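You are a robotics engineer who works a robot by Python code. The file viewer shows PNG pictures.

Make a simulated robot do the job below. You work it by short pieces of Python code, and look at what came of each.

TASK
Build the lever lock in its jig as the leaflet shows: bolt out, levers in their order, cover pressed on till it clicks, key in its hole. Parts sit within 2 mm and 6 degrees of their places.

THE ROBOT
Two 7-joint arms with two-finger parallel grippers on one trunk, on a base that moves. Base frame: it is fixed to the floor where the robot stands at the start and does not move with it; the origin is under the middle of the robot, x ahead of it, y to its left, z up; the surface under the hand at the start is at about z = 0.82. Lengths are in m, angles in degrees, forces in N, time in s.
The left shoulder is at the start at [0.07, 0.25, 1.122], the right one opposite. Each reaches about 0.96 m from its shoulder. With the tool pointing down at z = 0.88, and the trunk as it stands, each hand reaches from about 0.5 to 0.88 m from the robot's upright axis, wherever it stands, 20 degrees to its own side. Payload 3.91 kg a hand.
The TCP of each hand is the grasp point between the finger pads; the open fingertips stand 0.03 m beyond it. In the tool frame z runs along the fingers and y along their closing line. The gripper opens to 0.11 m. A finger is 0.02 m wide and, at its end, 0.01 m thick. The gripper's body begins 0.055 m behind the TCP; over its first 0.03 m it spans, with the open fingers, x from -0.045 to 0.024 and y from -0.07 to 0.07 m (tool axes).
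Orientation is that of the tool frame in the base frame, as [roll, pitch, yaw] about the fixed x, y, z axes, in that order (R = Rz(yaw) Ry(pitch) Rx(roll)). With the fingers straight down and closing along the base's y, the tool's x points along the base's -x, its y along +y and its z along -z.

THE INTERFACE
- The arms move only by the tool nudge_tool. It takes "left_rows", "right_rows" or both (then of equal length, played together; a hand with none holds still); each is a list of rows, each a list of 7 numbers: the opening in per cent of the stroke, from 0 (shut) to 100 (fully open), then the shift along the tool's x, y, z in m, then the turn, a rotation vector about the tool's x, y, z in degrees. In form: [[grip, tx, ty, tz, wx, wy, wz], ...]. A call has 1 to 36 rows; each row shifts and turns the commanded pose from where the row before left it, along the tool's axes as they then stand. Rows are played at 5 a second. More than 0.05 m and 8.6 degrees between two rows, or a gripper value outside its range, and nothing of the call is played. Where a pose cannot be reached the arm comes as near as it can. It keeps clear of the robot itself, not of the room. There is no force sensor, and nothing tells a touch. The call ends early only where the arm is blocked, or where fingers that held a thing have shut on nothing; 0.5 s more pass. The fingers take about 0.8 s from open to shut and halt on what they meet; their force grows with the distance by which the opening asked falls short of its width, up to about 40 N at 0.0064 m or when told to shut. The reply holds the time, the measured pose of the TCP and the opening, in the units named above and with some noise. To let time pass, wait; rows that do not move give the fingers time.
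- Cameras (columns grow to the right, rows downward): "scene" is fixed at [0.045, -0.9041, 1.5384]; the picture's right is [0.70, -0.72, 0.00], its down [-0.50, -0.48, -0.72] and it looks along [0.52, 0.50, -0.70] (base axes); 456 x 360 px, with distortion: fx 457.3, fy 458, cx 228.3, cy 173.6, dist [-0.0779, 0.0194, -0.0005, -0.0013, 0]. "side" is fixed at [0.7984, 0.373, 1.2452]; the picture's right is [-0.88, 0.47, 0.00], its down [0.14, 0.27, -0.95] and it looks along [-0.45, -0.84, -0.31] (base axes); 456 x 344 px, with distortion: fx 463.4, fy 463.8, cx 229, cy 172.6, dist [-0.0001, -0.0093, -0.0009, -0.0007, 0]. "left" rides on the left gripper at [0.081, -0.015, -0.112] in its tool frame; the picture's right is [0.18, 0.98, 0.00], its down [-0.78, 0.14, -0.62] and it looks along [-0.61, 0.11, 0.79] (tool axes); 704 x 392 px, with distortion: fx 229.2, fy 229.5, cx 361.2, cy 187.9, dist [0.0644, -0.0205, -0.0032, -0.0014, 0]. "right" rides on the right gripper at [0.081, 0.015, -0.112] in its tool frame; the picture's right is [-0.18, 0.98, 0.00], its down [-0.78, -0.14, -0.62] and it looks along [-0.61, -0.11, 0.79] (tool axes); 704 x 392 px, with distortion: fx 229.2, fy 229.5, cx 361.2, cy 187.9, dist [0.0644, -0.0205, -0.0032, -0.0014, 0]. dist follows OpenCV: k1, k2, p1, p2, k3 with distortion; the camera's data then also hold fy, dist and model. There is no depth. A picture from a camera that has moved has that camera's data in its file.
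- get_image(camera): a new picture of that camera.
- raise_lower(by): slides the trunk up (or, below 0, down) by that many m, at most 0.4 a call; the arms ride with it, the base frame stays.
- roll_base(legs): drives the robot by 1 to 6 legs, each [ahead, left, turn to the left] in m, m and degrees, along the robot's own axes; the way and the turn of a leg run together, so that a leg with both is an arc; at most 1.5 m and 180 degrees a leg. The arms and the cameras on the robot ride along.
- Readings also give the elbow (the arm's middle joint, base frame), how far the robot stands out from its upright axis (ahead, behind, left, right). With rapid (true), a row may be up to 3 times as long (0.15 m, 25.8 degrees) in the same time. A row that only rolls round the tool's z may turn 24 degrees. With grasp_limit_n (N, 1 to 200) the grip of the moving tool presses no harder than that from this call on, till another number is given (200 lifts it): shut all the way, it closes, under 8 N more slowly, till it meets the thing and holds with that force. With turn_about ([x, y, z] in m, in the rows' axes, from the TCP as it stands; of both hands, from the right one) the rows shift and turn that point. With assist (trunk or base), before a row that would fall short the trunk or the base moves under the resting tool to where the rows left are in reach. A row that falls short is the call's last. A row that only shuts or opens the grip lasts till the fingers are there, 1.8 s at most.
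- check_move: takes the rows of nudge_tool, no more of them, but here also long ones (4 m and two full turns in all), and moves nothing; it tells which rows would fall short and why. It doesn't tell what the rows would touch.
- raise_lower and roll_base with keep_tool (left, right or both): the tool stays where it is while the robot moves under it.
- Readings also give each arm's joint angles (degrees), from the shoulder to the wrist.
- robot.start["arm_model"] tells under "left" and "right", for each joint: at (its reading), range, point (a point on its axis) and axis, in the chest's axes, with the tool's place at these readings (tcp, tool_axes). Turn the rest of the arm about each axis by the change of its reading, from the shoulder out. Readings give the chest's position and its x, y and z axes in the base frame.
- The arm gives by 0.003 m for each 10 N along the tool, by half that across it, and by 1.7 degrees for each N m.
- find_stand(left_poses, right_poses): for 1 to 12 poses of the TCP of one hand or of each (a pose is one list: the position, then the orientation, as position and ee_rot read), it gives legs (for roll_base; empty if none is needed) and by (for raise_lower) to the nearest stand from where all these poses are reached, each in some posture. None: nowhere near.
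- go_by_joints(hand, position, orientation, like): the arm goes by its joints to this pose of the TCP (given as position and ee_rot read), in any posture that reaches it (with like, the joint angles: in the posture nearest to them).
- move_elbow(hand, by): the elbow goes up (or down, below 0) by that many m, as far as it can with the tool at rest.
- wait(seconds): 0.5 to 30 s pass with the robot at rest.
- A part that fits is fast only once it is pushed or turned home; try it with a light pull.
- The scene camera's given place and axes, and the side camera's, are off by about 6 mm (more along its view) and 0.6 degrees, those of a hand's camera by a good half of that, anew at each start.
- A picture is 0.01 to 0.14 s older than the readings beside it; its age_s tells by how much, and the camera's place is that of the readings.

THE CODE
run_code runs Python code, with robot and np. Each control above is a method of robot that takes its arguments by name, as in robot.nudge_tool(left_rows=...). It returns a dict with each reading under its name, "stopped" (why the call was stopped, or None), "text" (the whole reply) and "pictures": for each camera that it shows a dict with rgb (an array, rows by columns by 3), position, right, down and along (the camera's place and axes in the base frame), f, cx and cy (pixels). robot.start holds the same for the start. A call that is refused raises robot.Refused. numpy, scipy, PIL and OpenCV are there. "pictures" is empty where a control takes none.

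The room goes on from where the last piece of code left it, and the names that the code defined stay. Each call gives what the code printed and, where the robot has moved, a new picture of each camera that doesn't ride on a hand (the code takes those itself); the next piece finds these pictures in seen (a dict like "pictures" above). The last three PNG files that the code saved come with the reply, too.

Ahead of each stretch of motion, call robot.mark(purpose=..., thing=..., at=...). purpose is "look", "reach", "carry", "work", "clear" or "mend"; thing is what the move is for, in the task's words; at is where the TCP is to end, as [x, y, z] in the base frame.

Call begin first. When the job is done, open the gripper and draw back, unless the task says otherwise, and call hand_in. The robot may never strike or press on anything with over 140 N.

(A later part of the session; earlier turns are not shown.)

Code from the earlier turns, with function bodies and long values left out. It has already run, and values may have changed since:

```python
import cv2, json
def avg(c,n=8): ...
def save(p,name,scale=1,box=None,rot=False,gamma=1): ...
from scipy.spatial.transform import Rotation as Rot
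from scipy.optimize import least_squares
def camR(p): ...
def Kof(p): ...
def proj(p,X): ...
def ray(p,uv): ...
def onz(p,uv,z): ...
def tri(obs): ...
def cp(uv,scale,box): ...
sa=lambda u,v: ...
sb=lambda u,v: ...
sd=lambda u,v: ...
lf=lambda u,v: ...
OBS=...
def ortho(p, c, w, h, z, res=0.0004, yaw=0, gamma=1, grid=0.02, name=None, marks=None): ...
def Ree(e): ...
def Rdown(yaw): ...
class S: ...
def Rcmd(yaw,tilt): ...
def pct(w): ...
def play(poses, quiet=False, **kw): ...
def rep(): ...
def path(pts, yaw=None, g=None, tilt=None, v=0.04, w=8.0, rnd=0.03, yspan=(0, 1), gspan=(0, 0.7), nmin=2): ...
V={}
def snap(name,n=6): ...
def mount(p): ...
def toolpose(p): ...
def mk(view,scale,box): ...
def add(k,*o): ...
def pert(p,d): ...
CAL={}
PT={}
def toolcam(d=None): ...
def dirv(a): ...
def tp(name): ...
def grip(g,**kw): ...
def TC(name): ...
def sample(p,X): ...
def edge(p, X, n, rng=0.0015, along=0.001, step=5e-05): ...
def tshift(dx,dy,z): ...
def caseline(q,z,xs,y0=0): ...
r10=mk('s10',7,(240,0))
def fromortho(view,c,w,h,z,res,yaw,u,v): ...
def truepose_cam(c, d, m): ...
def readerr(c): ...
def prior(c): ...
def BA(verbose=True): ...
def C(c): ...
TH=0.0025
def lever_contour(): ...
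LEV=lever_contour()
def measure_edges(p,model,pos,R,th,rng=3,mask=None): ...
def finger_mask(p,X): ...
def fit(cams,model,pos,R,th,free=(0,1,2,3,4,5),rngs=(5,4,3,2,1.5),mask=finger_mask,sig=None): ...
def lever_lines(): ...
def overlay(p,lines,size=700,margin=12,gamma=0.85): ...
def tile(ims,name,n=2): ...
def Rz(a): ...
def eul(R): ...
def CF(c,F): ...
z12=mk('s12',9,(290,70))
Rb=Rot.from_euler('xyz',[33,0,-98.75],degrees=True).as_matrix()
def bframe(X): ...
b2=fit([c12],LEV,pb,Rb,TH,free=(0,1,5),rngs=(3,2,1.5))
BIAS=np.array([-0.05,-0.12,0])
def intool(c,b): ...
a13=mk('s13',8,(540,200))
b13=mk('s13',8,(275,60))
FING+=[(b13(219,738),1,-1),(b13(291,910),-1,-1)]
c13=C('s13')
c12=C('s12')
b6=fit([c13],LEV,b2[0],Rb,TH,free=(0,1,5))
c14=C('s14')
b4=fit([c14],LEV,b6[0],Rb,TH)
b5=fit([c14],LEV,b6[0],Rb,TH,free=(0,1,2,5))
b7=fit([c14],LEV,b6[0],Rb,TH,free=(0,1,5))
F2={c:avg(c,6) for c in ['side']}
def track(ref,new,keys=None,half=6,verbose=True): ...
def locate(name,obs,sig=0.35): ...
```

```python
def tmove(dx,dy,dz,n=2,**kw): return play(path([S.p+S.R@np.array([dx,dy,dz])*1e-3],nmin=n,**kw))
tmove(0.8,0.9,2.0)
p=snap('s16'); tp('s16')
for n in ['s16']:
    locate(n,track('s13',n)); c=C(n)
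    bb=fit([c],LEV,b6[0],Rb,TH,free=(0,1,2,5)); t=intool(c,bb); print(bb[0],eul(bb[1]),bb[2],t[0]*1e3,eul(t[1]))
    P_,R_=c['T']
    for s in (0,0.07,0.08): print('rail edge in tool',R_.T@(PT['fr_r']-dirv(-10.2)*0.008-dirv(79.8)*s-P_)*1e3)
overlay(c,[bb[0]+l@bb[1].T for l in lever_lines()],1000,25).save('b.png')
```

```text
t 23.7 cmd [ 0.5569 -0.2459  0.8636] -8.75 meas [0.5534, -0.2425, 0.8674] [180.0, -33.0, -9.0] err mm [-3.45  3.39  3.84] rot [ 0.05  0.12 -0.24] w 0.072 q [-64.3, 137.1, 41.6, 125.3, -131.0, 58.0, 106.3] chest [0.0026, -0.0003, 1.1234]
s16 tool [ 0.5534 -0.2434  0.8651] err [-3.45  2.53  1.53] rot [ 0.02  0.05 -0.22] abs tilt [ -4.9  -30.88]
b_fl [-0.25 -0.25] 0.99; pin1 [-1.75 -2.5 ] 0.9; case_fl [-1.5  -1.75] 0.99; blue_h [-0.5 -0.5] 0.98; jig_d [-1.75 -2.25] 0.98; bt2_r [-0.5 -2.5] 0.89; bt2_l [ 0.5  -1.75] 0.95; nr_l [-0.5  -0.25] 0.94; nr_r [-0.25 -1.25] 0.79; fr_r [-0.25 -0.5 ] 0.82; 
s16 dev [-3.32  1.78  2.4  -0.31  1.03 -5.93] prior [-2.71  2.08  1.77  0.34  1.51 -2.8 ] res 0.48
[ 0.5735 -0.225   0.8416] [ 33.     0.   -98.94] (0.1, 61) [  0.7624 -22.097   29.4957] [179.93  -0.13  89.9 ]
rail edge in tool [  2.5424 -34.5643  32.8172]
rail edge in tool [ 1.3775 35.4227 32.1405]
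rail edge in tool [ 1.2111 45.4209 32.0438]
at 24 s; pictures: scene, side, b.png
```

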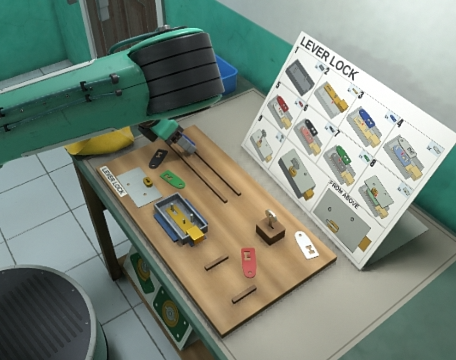

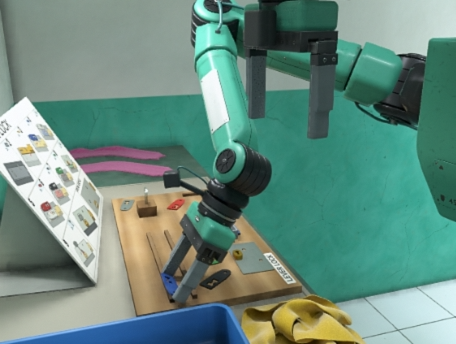

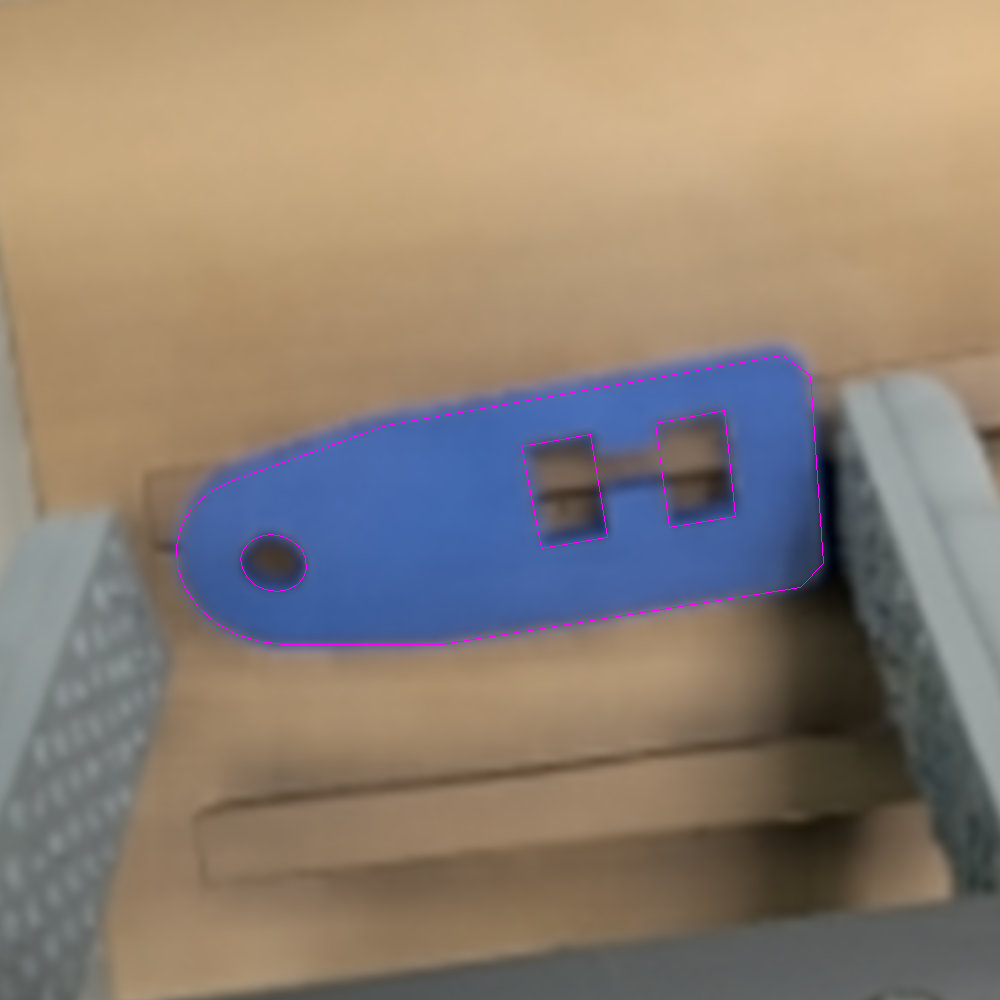

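```python
tmove(-0.4,-0.8,-3.4)
p=snap('s17'); tp('s17')
def infit(name,t0,R0,free=(0,1,2,5),model=LEV,th=TH,rngs=(4,3,2,1.5)):
    q=TC(name); q['w']=V[name]['w']; bb=fit([q],model,t0,R0,th,free=free,rngs=rngs); print(name,'in tool',bb[0]*1e3,eul(bb[1]),bb[2]); return bb
RL=Ree([180,0,90]); h=infit('s17',np.array([0.5,-23,29.5])*1e-3,RL)
if h[0][2]<0.0301:
    grip(0,grasp_limit_n=15)
    p=snap('s18'); tp('s18'); h=infit('s18',h[0],RL); h6=infit('s18',h[0],RL,free=range(6))
    overlay(TC('s18'),[h[0]+l@h[1].T for l in lever_lines()],1000,25).save('b.png')
```

```text
t 24.5 cmd [ 0.5548 -0.2448  0.8662] -8.75 meas [0.5523, -0.2439, 0.867] [-179.9, -33.0, -8.9] err mm [-2.5   0.87  0.81] rot [ 0.13  0.11 -0.09] w 0.0721 q [-64.1, 136.9, 41.5, 125.5, -131.1, 58.0, 106.2] chest [0.0045, -0.0008, 1.1219]
s17 tool [ 0.5538 -0.2437  0.866 ] err [-0.98  1.09 -0.21] rot [ 0.02 -0.03 -0.02] abs tilt [ -4.79 -30.96]
s17 in tool [  0.0759 -22.4885  29.6527] [180.     0.    89.89] (0.12, 61)
t 25.6 cmd [ 0.5548 -0.2448  0.8662] -8.75 meas [0.5524, -0.2436, 0.8669] [180.0, -33.0, -8.7] err mm [-2.4   1.17  0.71] rot [0.05 0.12 0.06] w 0.0648 q [-64.1, 136.9, 41.5, 125.5, -131.3, 58.0, 106.2] chest [0.0043, -0.0006, 1.122]
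s18 tool [ 0.5548 -0.2437  0.8663] err [-0.04  1.03  0.1 ] rot [ 0.07 -0.16 -0.03] abs tilt [ -4.75 -31.08]
s18 in tool [  0.3878 -23.3271  29.1664] [180.     0.    90.53] (0.1, 45)
s18 in tool [ -0.6369 -23.8879  31.0201] [179.4    2.3   89.24] (0.1, 45)
at 26 s; pictures: scene, side, b.png
```

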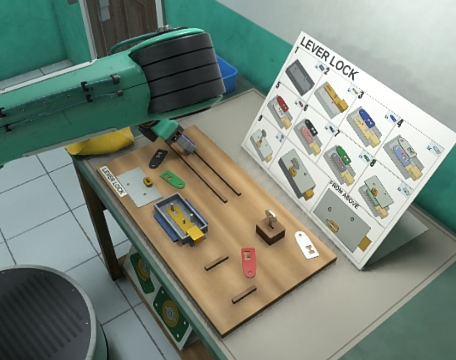

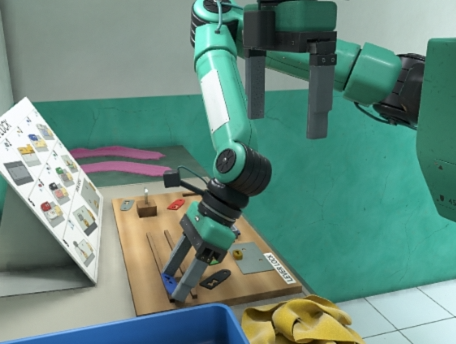

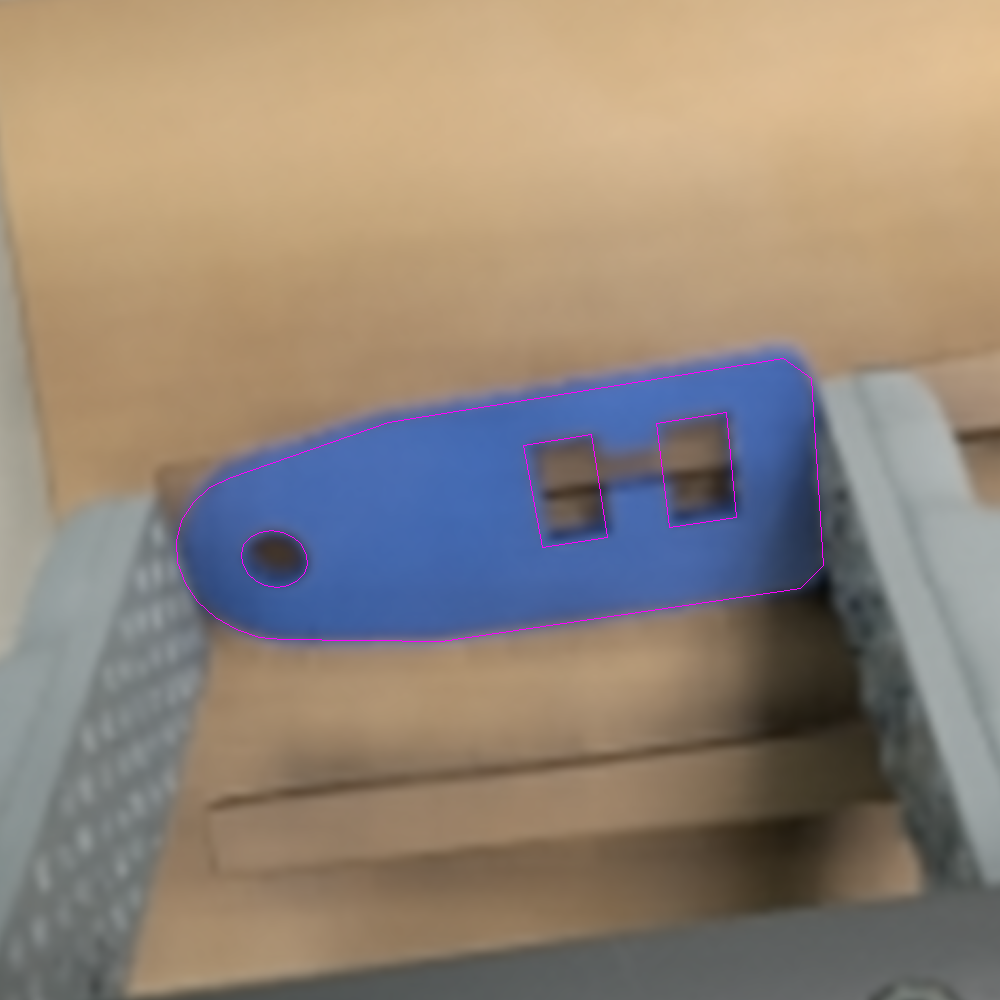

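```python
CY=79.6
T=PT['pin1']-dirv(CY)*0.0233+np.array([0.0008,0,0])
robot.mark(purpose='carry',thing='blue lever',at=[T[0],T[1],0.871])
play(path([S.p+Rb[:,2]*0.012+[0,0,0.008]],v=0.012))
p=snap('s19'); h=infit('s19',h[0],RL)
if abs(h[0][2]-0.0295)<0.0015 and h[2][0]<0.25 and h[2][1]>30:
    play(path([(0.52,-0.27,0.905),(T[0],T[1],0.908),(T[0],T[1],0.894)],yaw=CY-90,tilt=BIAS,yspan=(0,0.8),rnd=0.025))
    p=snap('s20'); tp('s20'); h=infit('s20',h[0],RL); h6=infit('s20',h[0],RL,free=range(6))
save(p,'a.png',2); save(p,'b.png',7,(260,80,460,225),gamma=0.85)
```

```text
STOPPED clock: 26.8
left_position: [0.4992, -0.0535, 1.1627]
left_ee_rot: [179.8, -0.2, 179.9]
left_width: 0.1099
left_joint angles: [111.7, 10.7, -81.4, 90.9, -68.1, 101.7, -96.0]
left_elbow: [0.4387, 0.305, 1.271]
right_position: [0.547, -0.2422, 0.8845]
right_ee_rot: [180.0, -33.0, -8.7]
right_width: 0.0563
right_joint angles: [-61.6, 136.3, 41.8, 127.3, -129.1, 59.0, 105.4]
right_elbow: [0.3422, -0.5188, 1.2507]
right joints allow a turn about the tool's z of: [70.0, -280.0]
trunk travel left (down, up): [-0.558, 0.382]
robot x, y, heading: [0.0039, 0.0017, -0.2]
stands out: [0.576, 0.29, 0.37, 0.602]
chest position: [0.0042, -0.0006, 1.1219]
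chest axes: [[1.0, 0.0, -0.0039], [0.0, 1.0, 0.001], [0.0039, -0.001, 1.0]]
stopped in row 2 (right hand): the held thing left the tool; the commanded pose is now the measured one
s19 in tool [ 15.9185 -16.918    2.439 ] [180.     0.    93.18] (0.32, 29)
at 27 s; pictures: scene, side, a.png, b.png
```

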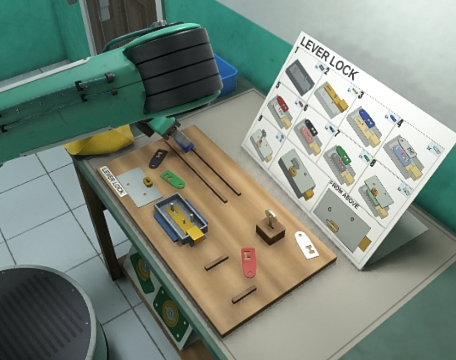

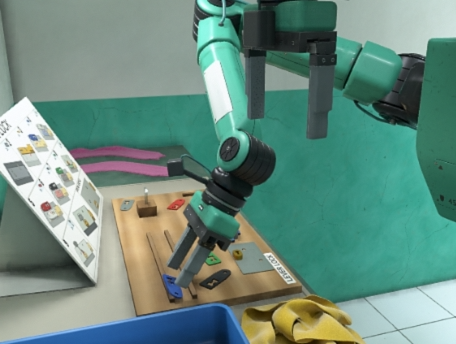

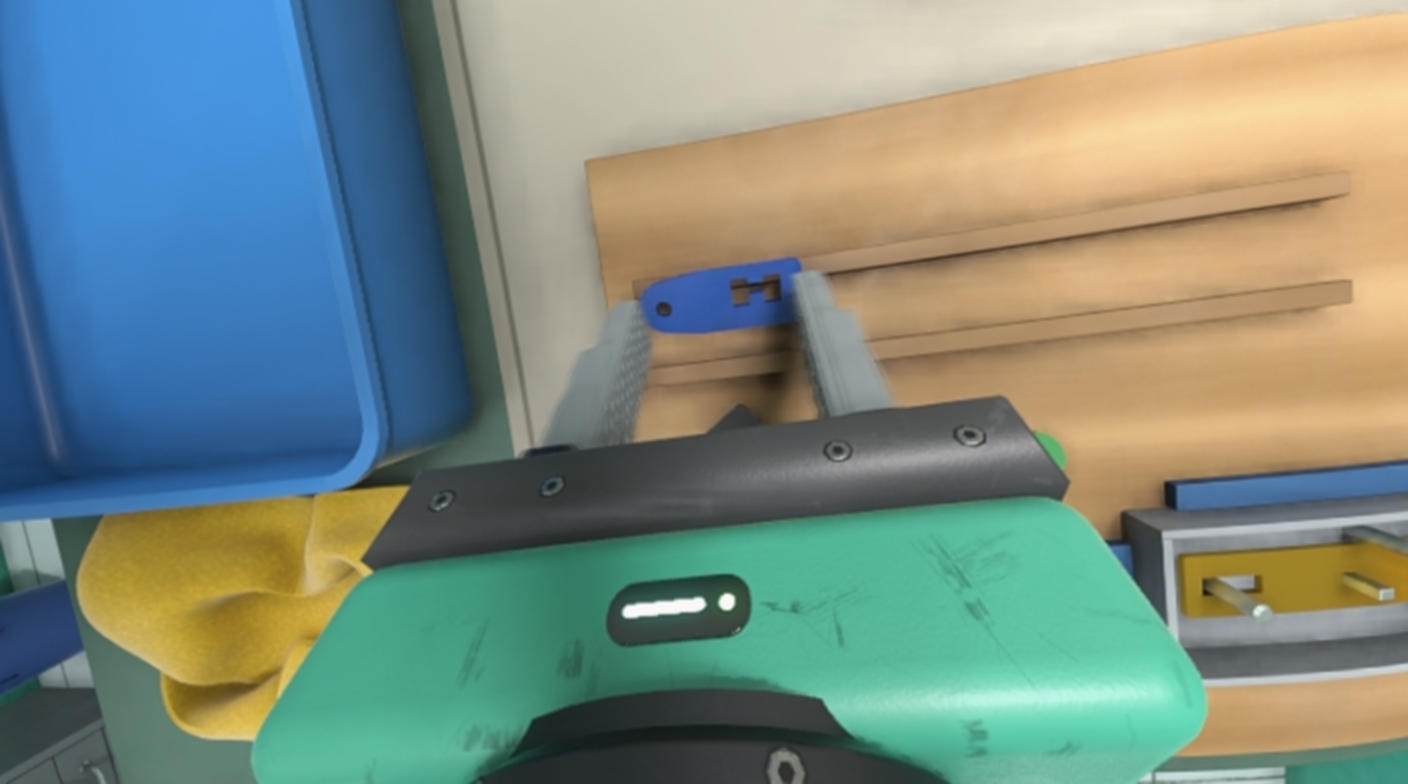

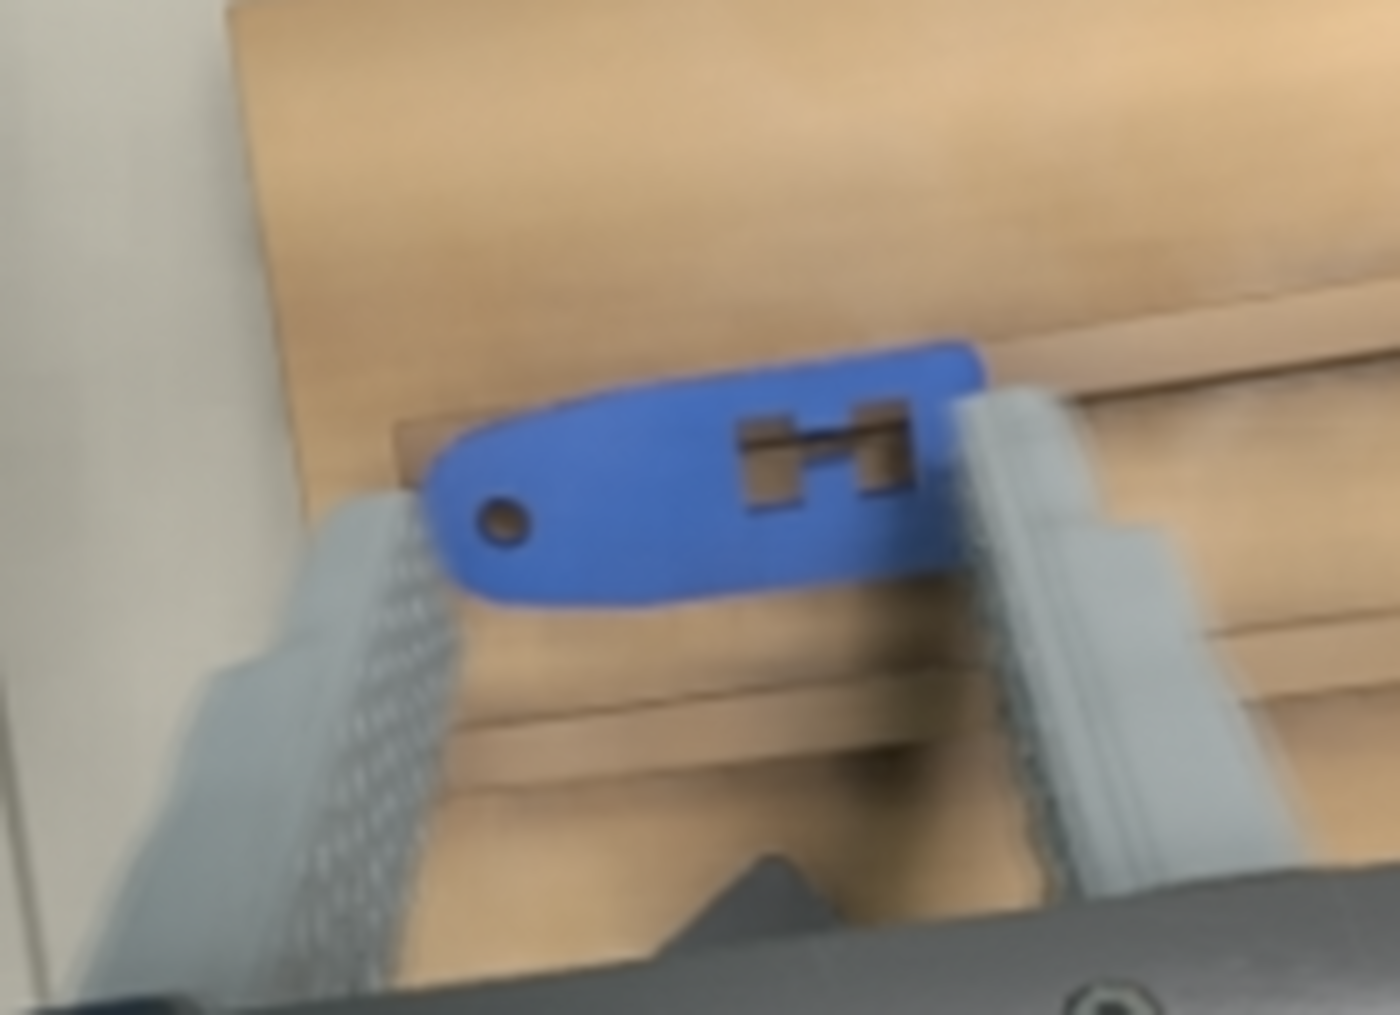

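```python
p=snap('s21'); tp('s21'); F3={c:avg(c,8) for c in ['side','scene','left']}
locate('s19',track('s13','s19')); locate('s21',track('s13','s21'))
c19=C('s19'); c21=C('s21')
R0=Rot.from_euler('xyz',[25,0,-101],degrees=True).as_matrix()
p0=onz(c19,cp((504,522),7,(260,80)),0.840)
for cs in ([c19],[c19,CF('side',F3)],[c19,CF('side',F3),CF('left',F3)]):
    bb=fit(cs,LEV,p0,R0,TH,rngs=(3,2,2,1.5)); print(bb[0],eul(bb[1]),bb[2])
    for c in [(15,-13,-2.5),(53.5,-13,-2.5)]: print('   ',bb[0]+bb[1]@np.array(c)*1e-3)
L=[bb[0]+l@bb[1].T for l in lever_lines()]
tile([overlay(q,L,600,8) for q in [c19,c21,CF('side',F3),CF('left',F3)]],'a.png')
def finger_lines(c,zt=0.03):
    P_,R_=c['T']; o=[]
    for sy in(-1,1):
        w=c['w']/2
        o.append(P_+np.array([[x,sy*(w+y),zt] for x,y in [(-.01,0),(.01,0),(.01,.01),(-.01,.01),(-.01,0)]])@R_.T)
        for x in(-.01,.01):
            for y in (0,.01): o.append(P_+np.array([[x,sy*(w+y),zt],[x,sy*(w+y),0]])@R_.T)
    return o
overlay(CF('side',F2),finger_lines(C('s14')),1000,6).save('b.png')
```

```text
s21 tool [ 0.5466 -0.2431  0.8836] err [-1.73  0.62 -0.68] rot [ 0.01 -0.07  0.01] abs tilt [ -4.78 -31.  ]
b_fl [-0.5  0. ] 0.99; pin1 [ 0.5  -0.25] 0.98; case_fl [0.25 0.  ] 0.99; blue_h [-1.25  2.75] 0.98; stump2 [ 0.5 -0.5] 0.96; jig_d [ 0.25 -0.5 ] 0.99; bt2_r [ 0.25 -0.25] 0.98; bt2_l [1. 0.] 0.99; nr_l [9.  2.5] 0.69; fr_r [0. 1.] 0.96; 
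s19 dev [-0.96  0.05 -0.54  0.68  1.3  -3.86] prior [-1.31  0.39 -0.3   0.97  1.28 -0.03] res 0.58
b_fl [-0.75 -0.5 ] 0.99; pin1 [1. 0.] 0.98; case_fl [0.5  0.25] 0.99; blue_h [-5.25  1.75] 0.19; stump2 [ 1.   -0.25] 0.97; jig_d [ 0.5  -0.25] 1.0; bt2_r [0.75 0.  ] 0.98; bt2_l [1.   0.25] 0.98; nr_l [ 9.   -0.75] 0.2; fr_r [-0.5   0.75] 0.97; 
s21 dev [-1.42  0.52 -0.77  0.08  0.46 -1.75] prior [-1.41  0.76 -0.12  0.28  0.56  0.36] res 0.28
[ 0.5726 -0.2231  0.8399] [  27.79   -1.12 -100.79] (0.1, 46)
    [ 0.5596 -0.236   0.832 ]
    [ 0.5524 -0.2738  0.8327]
[ 0.5727 -0.2229  0.8391] [  26.85   -2.55 -100.98] (0.22, 94)
    [ 0.5595 -0.236   0.8317]
    [ 0.5522 -0.2738  0.8334]
[ 0.5722 -0.2242  0.8428] [  24.54    4.87 -100.29] (0.33, 140)
    [ 0.559  -0.2363  0.8339]
    [ 0.5522 -0.2741  0.8306]
at 30 s; pictures: a.png, b.png
```

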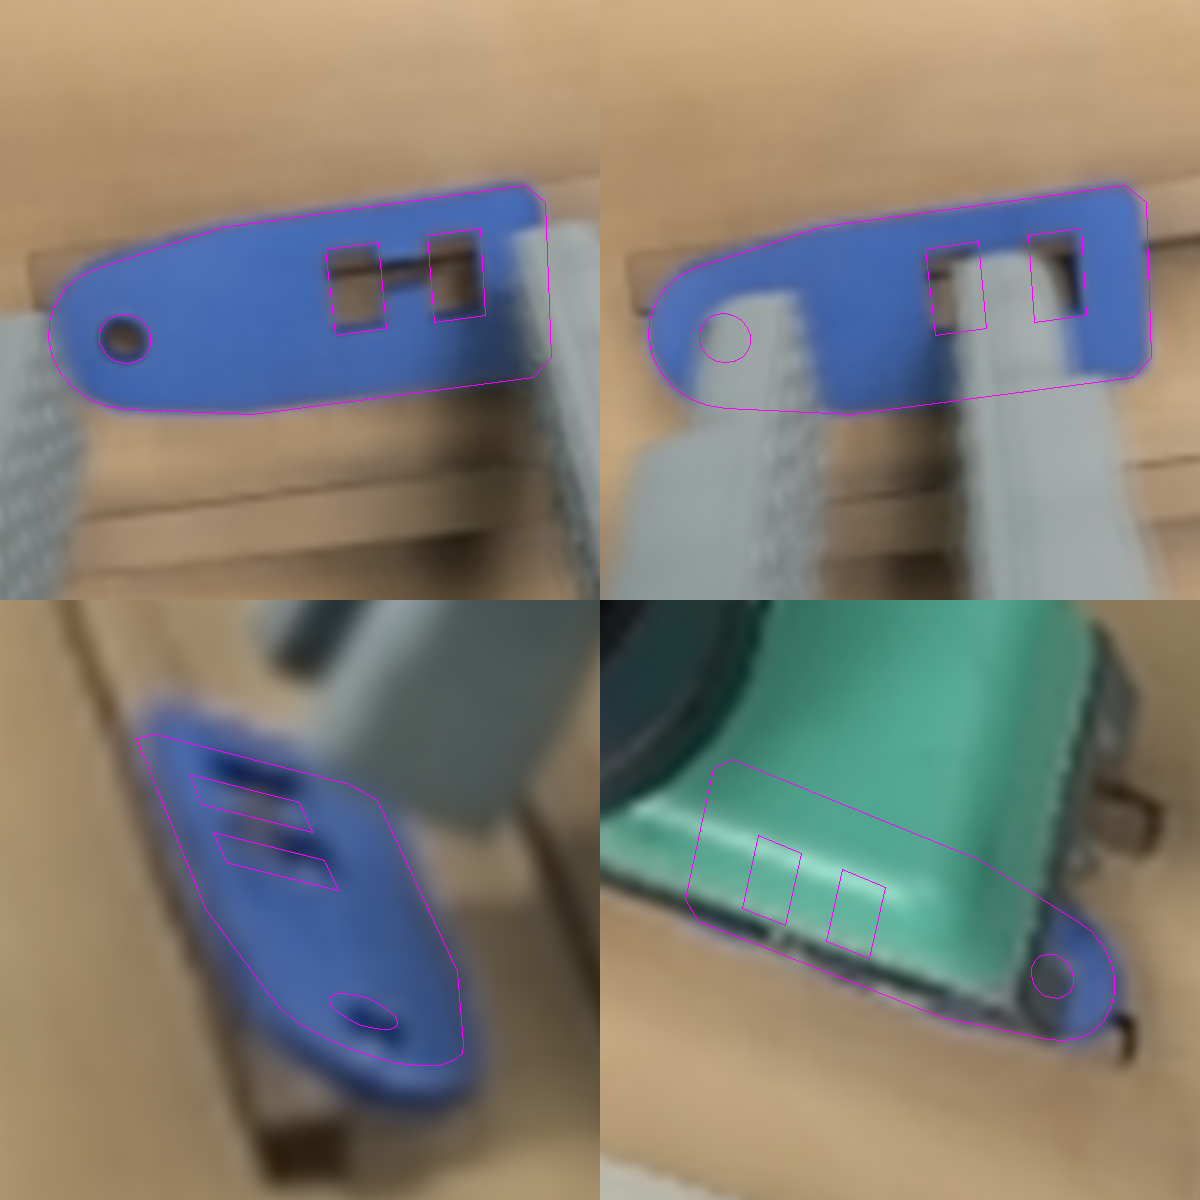

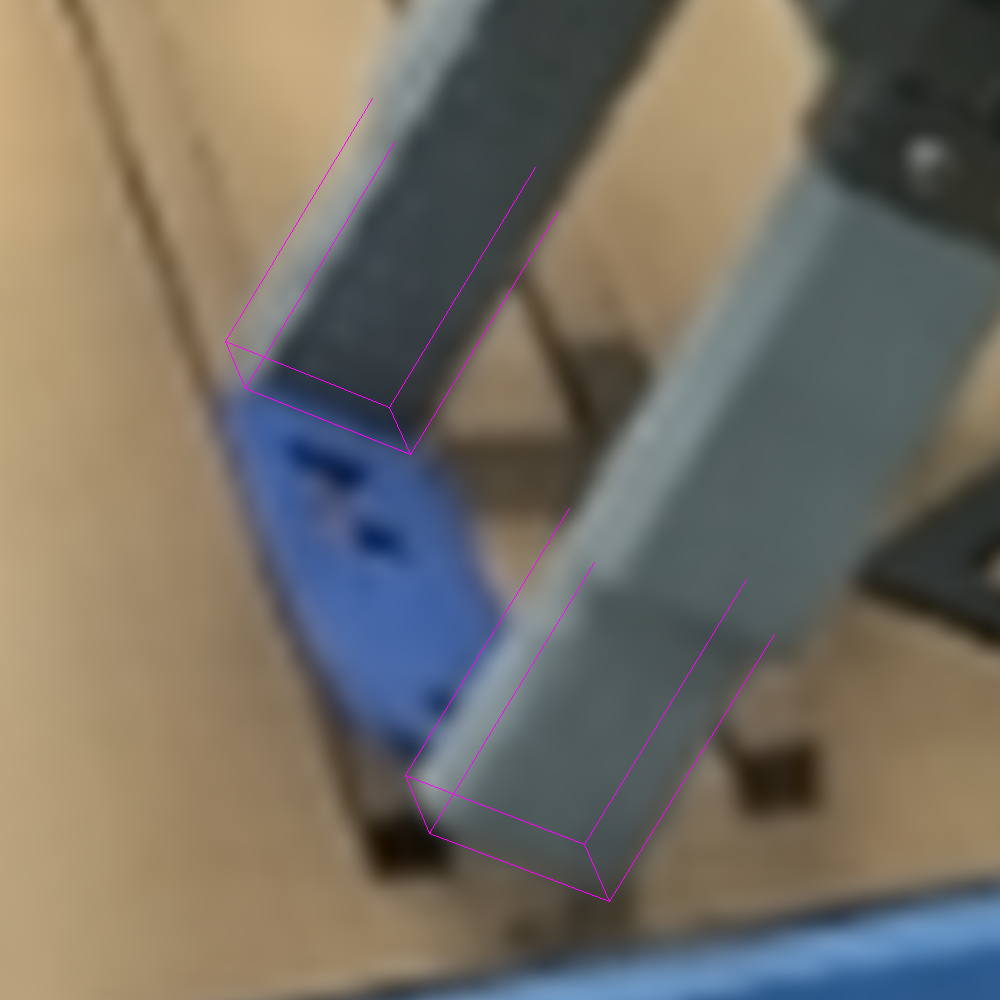

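```python
FIXK=['b_fl','pin1','pin2','case_fl','case_nl','case_fr','case_nr','stump2','jig_d','nr_l','fr_r']
locate('s19',track('s13','s19',FIXK,verbose=False)); c19=C('s19')
R0=Ree([27.8,0,-100.6]); bl=fit([c19],LEV,p0,R0,TH,free=(0,1,2,5),rngs=(3,2,1.5)); print(bl[0],eul(bl[1]),bl[2])
E0=PT['fr_r']-dirv(-10.2)*0.008; vv=dirv(79.8)
ctr=bl[0]+bl[1]@np.array([0.021,0,0]); E=E0+vv*((ctr-E0)@vv); print('rail edge in lever',bl[1].T@(E-bl[0])*1e3, bl[1].T@(E0-bl[0])*1e3)
Rw=Ree([42,0,-100.4]); Rt=np.array([Rw[:,1],Rw[:,0],-Rw[:,2]]).T@Rot.from_euler('x',-0.5,degrees=True).as_matrix()
print('round-end finger depth',(Rt@np.array([0,-0.07,0]))@Rw[:,2]*1e3)
tl=np.degrees(Rot.from_matrix(Rt@Rdown(-10.4).T).as_rotvec())
G=E-Rt[:,2]*0.0321; print(G,tl)
S.p=np.array([0.5468,-0.2428,0.8838])
print(robot.check_move(right_rows=[[70]+list(S.R.T@(G-S.p))+list(np.degrees(Rot.from_matrix(S.R.T@Rt).as_rotvec()))])['text'])
robot.mark(purpose='mend',thing='blue lever',at=[float(x) for x in G])
play(path([G-Rt[:,2]*0.014],yaw=-10.4,tilt=tl+BIAS,g=pct(0.076),gspan=(0,0.4),nmin=5),grasp_limit_n=200)
p=snap('s22'); tp('s22')
locate('s22',track('s13','s22',FIXK)); c=C('s22')
for fr in [(0,1,2,5),range(6)]:
    bb=fit([c],LEV,bl[0],bl[1],TH,free=fr); t=intool(c,bb); print(bb[0],eul(bb[1]),bb[2],t[0]*1e3,eul(t[1]))
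P_,R_=c['T']
for s in (0,0.07,0.08): print('rail edge in tool',R_.T@(E0-vv*s-P_)*1e3)
overlay(c,[bb[0]+l@bb[1].T for l in lever_lines()]+[np.array([E0,E0-vv*0.08])],1000,25).save('b.png')
```

```text
s19 dev [-1.23  0.2  -0.42  1.05  1.36 -3.03] prior [-1.31  0.39 -0.3   0.97  1.28 -0.03] res 0.26
[ 0.5722 -0.2231  0.8408] [  27.8     0.   -100.65] (0.1, 47)
rail edge in lever [20.9618  3.8807 -3.1201] [-10.9692   3.66    -3.0037]
round-end finger depth -0.6108574848861744
[ 0.552  -0.2405  0.8637] [ -8.0513 -41.2236  -0.1833]
every row is in reach
t 31.4 cmd [ 0.5429 -0.2386  0.8741] -10.4 meas [0.543, -0.2363, 0.8748] [179.6, -42.0, -10.4] err mm [0.14 2.34 0.73] rot [0.12 0.11 0.08] w 0.0753 q [-66.4, 137.8, 42.1, 130.2, -143.4, 67.2, 116.9] chest [0.0045, -0.0004, 1.1219]
s22 tool [ 0.5424 -0.2382  0.874 ] err [-0.49  0.41 -0.02] rot [-0.02 -0.05  0.01] abs tilt [ -7.47 -37.74]
b_fl [-0.75  0.5 ] 0.99; pin1 [0.5 2. ] 0.93; case_fl [0.25 2.  ] 0.99; jig_d [0.25 2.  ] 0.99; nr_l [-1.25  2.25] 0.86; fr_r [-1.25  1.5 ] 0.97; 
s22 dev [ 0.44 -0.1  -0.42  0.23  0.71 -1.06] prior [-0.48  0.86  0.29  0.37  0.66  0.38] res 0.36
[ 0.5722 -0.2234  0.8406] [  27.8     0.   -100.52] (0.1, 61) [ -3.148 -20.674  41.549] [165.71  -0.48  90.05]
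[ 0.5721 -0.2234  0.8406] [  29.13   -0.67 -100.72] (0.12, 61) [ -3.1377 -20.736   41.4582] [167.04   0.15  89.75]
rail edge in tool [ -0.2237 -31.9904  45.1043]
rail edge in tool [ 0.0047 38.0041 45.954 ]
rail edge in tool [ 0.0374 48.0033 46.0754]
at 31 s; pictures: scene, side, b.png
```

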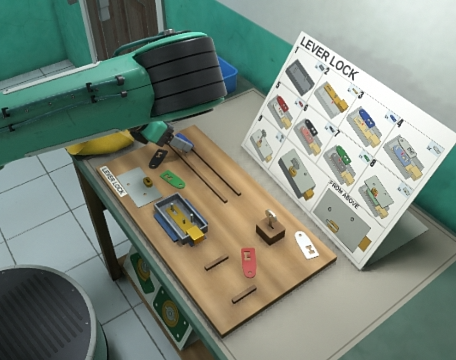

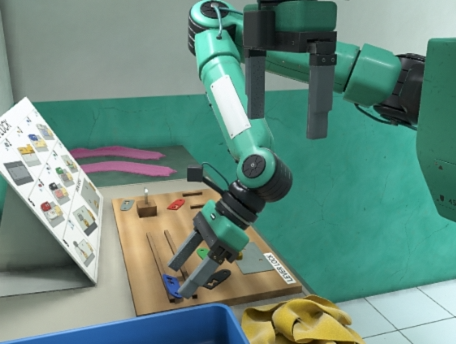

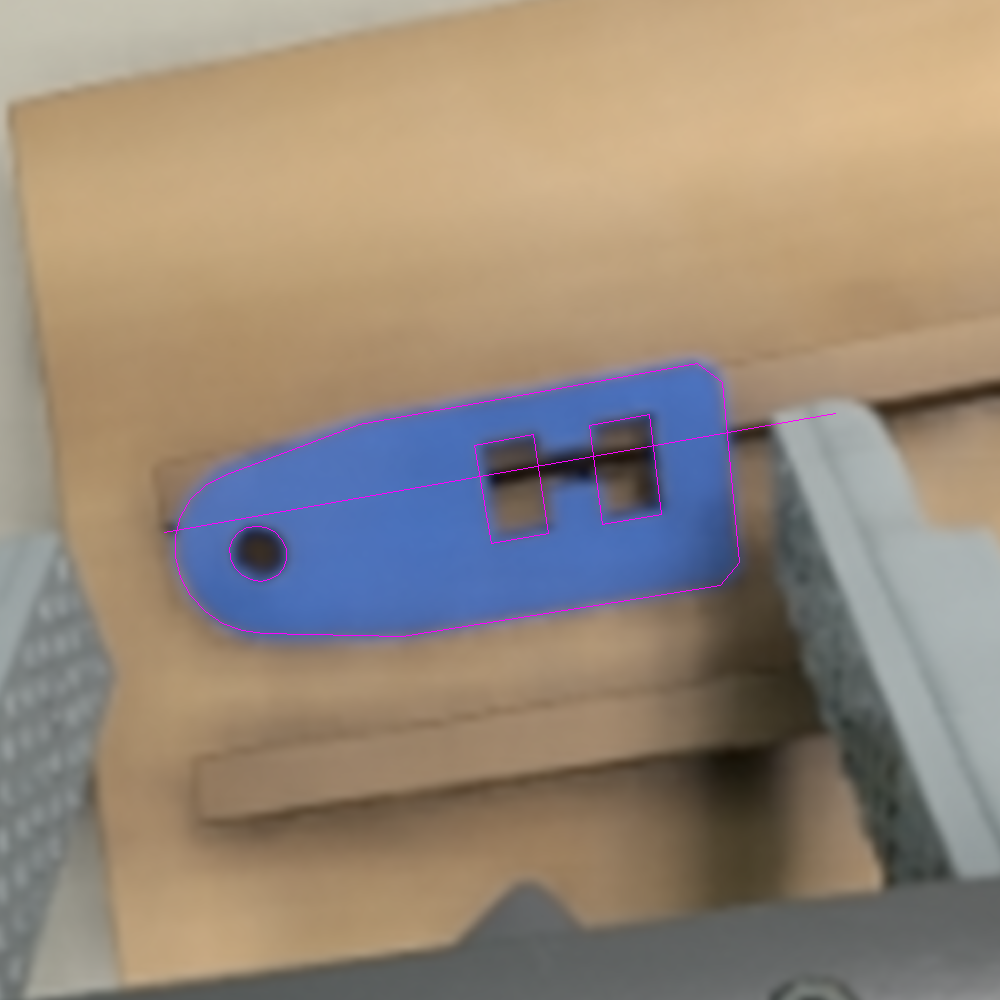

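```python
tmove(0,-0.4,14.2,n=3)
p=snap('s23'); tp('s23'); RB=Ree([165.8,-0.3,90])
h=infit('s23',np.array([-3.1,-20.3,27.5])*1e-3,RB)
if abs(h[0][2]-0.0275)<0.001:
    grip(0,grasp_limit_n=10)
    p=snap('s24'); tp('s24'); h=infit('s24',h[0]+[0,-0.0025,0],RB); h6=infit('s24',h[0],RB,free=range(6))
    overlay(TC('s24'),[h[0]+l@h[1].T for l in lever_lines()],1000,25).save('b.png')
```

```text
t 33.1 cmd [ 0.5523 -0.2401  0.8635] -10.4 meas [0.5527, -0.2392, 0.8642] [179.6, -42.0, -10.4] err mm [0.43 0.9  0.66] rot [0.12 0.11 0.08] w 0.0756 q [-66.4, 139.4, 40.0, 128.0, -144.3, 64.8, 118.3] chest [0.004, -0.0012, 1.1234]
s23 tool [ 0.5526 -0.2398  0.8637] err [0.3  0.29 0.17] rot [0.02 0.11 0.07] abs tilt [ -7.39 -37.63]
s23 in tool [ -3.2256 -20.877   27.0505] [165.8   -0.3   90.01] (0.11, 61)
t 34.3 cmd [ 0.5523 -0.2401  0.8635] -10.4 meas [0.5529, -0.2391, 0.8641] [179.3, -41.9, -10.6] err mm [0.63 1.   0.56] rot [-0.08  0.25 -0.32] w 0.0652 q [-66.5, 139.7, 40.1, 127.9, -144.0, 65.3, 118.5] chest [0.004, -0.0014, 1.1234]
s24 tool [ 0.5526 -0.2403  0.8641] err [ 0.29 -0.25  0.58] rot [-0.12  0.01 -0.25] abs tilt [ -7.71 -37.66]
s24 in tool [ -3.709  -23.5572  26.9796] [165.8   -0.3   89.81] (0.1, 46)
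s24 in tool [ -3.119  -23.2252  25.9387] [166.93  -1.07  90.3 ] (0.1, 46)
at 34 s; pictures: scene, side, b.png
```

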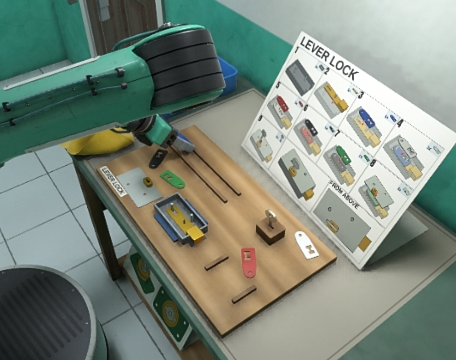

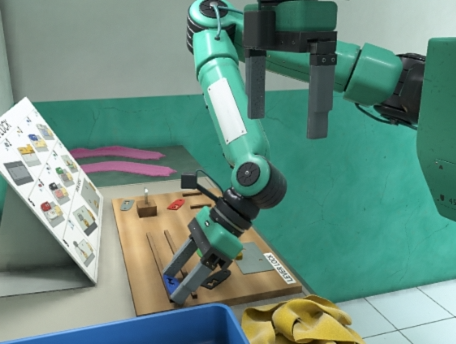

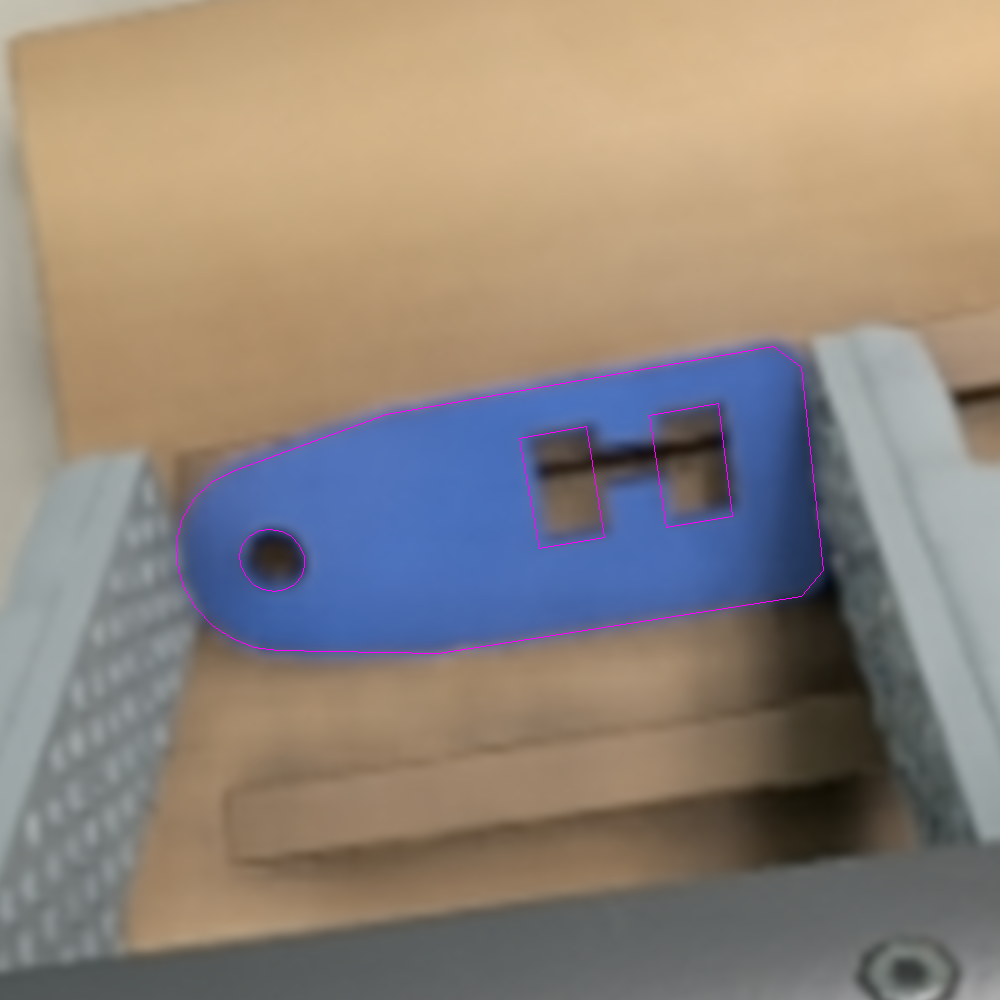

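```python
def toolfor(h,pos,yaw):
    # tool pose that puts the held part (pose h in the tool) level at pos, yaw
    Rt=Rz(yaw)@h[1].T; P=np.array(pos)-Rt@h[0]
    z=-Rt[:,2]; ax=np.cross([0,0,1],z); tl=ax/ (np.linalg.norm(ax)+1e-12)*np.degrees(np.arccos(np.clip(z[2],-1,1)))
    R0=Rot.from_rotvec(-np.radians(tl)).as_matrix()@Rt
    return P,np.degrees(np.arctan2(R0[1,0],R0[0,0])),tl
LY=CY-180-0.5
P,yw,tl=toolfor(h,PT['pin1']+[0,0,0.011],LY); print(P,yw,tl)
robot.mark(purpose='carry',thing='blue lever',at=[P[0],P[1],P[2]-0.023])
play(path([S.p+np.array([-0.003,0,0.016])],v=0.01))
p=snap('s25'); h1=infit('s25',h[0],RB)
if not S.last['stopped'] and np.linalg.norm(h1[0]-h[0])<0.0012:
    play(path([(0.535,-0.255,0.905),(P[0],P[1],0.905),P],yaw=yw,tilt=tl+BIAS,yspan=(0.05,0.8),rnd=0.025,v=0.035))
    p=snap('s26'); tp('s26'); h=infit('s26',h[0],RB); h6=infit('s26',h[0],RB,free=range(6))
save(p,'a.png',2); save(p,'b.png',7,(260,80,460,225),gamma=0.85)
```

```text
[ 0.4017 -0.4126  0.8944] -11.12514225083263 [ -2.9828 -13.8864   0.    ]
t 35.2 cmd [ 0.5493 -0.2401  0.8795] -10.4 meas [0.5492, -0.2395, 0.8804] [179.4, -41.9, -10.5] err mm [-0.07  0.6   0.86] rot [-0.01  0.23 -0.16] w 0.0652 q [-64.3, 139.0, 40.5, 129.1, -142.0, 65.3, 117.2] chest [0.0045, -0.0014, 1.1234]
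s25 in tool [ -3.9028 -23.5616  27.1412] [165.8   -0.3   89.81] (0.1, 46)
t 38.3 cmd [ 0.4017 -0.4126  0.8944] -11.13 meas [0.4032, -0.4121, 0.894] [179.8, -14.4, -11.2] err mm [ 1.47  0.45 -0.41] rot [ 0.06 -0.09 -0.09] w 0.0652 q [-19.9, 86.0, 13.3, 136.6, -109.8, 80.7, 58.1] chest [0.0025, -0.0032, 1.1239]
s26 tool [ 0.4034 -0.4134  0.8943] err [ 1.71 -0.89 -0.11] rot [-0.07 -0.03 -0.18] abs tilt [ -3.12 -13.88]
s26 in tool [ -3.191  -23.082   26.1353] [165.8   -0.3   89.75] (0.1, 46)
s26 in tool [ -2.9053 -22.9647  25.6656] [163.98  -2.39  90.87] (0.1, 46)
at 38 s; pictures: scene, side, a.png, b.png
```

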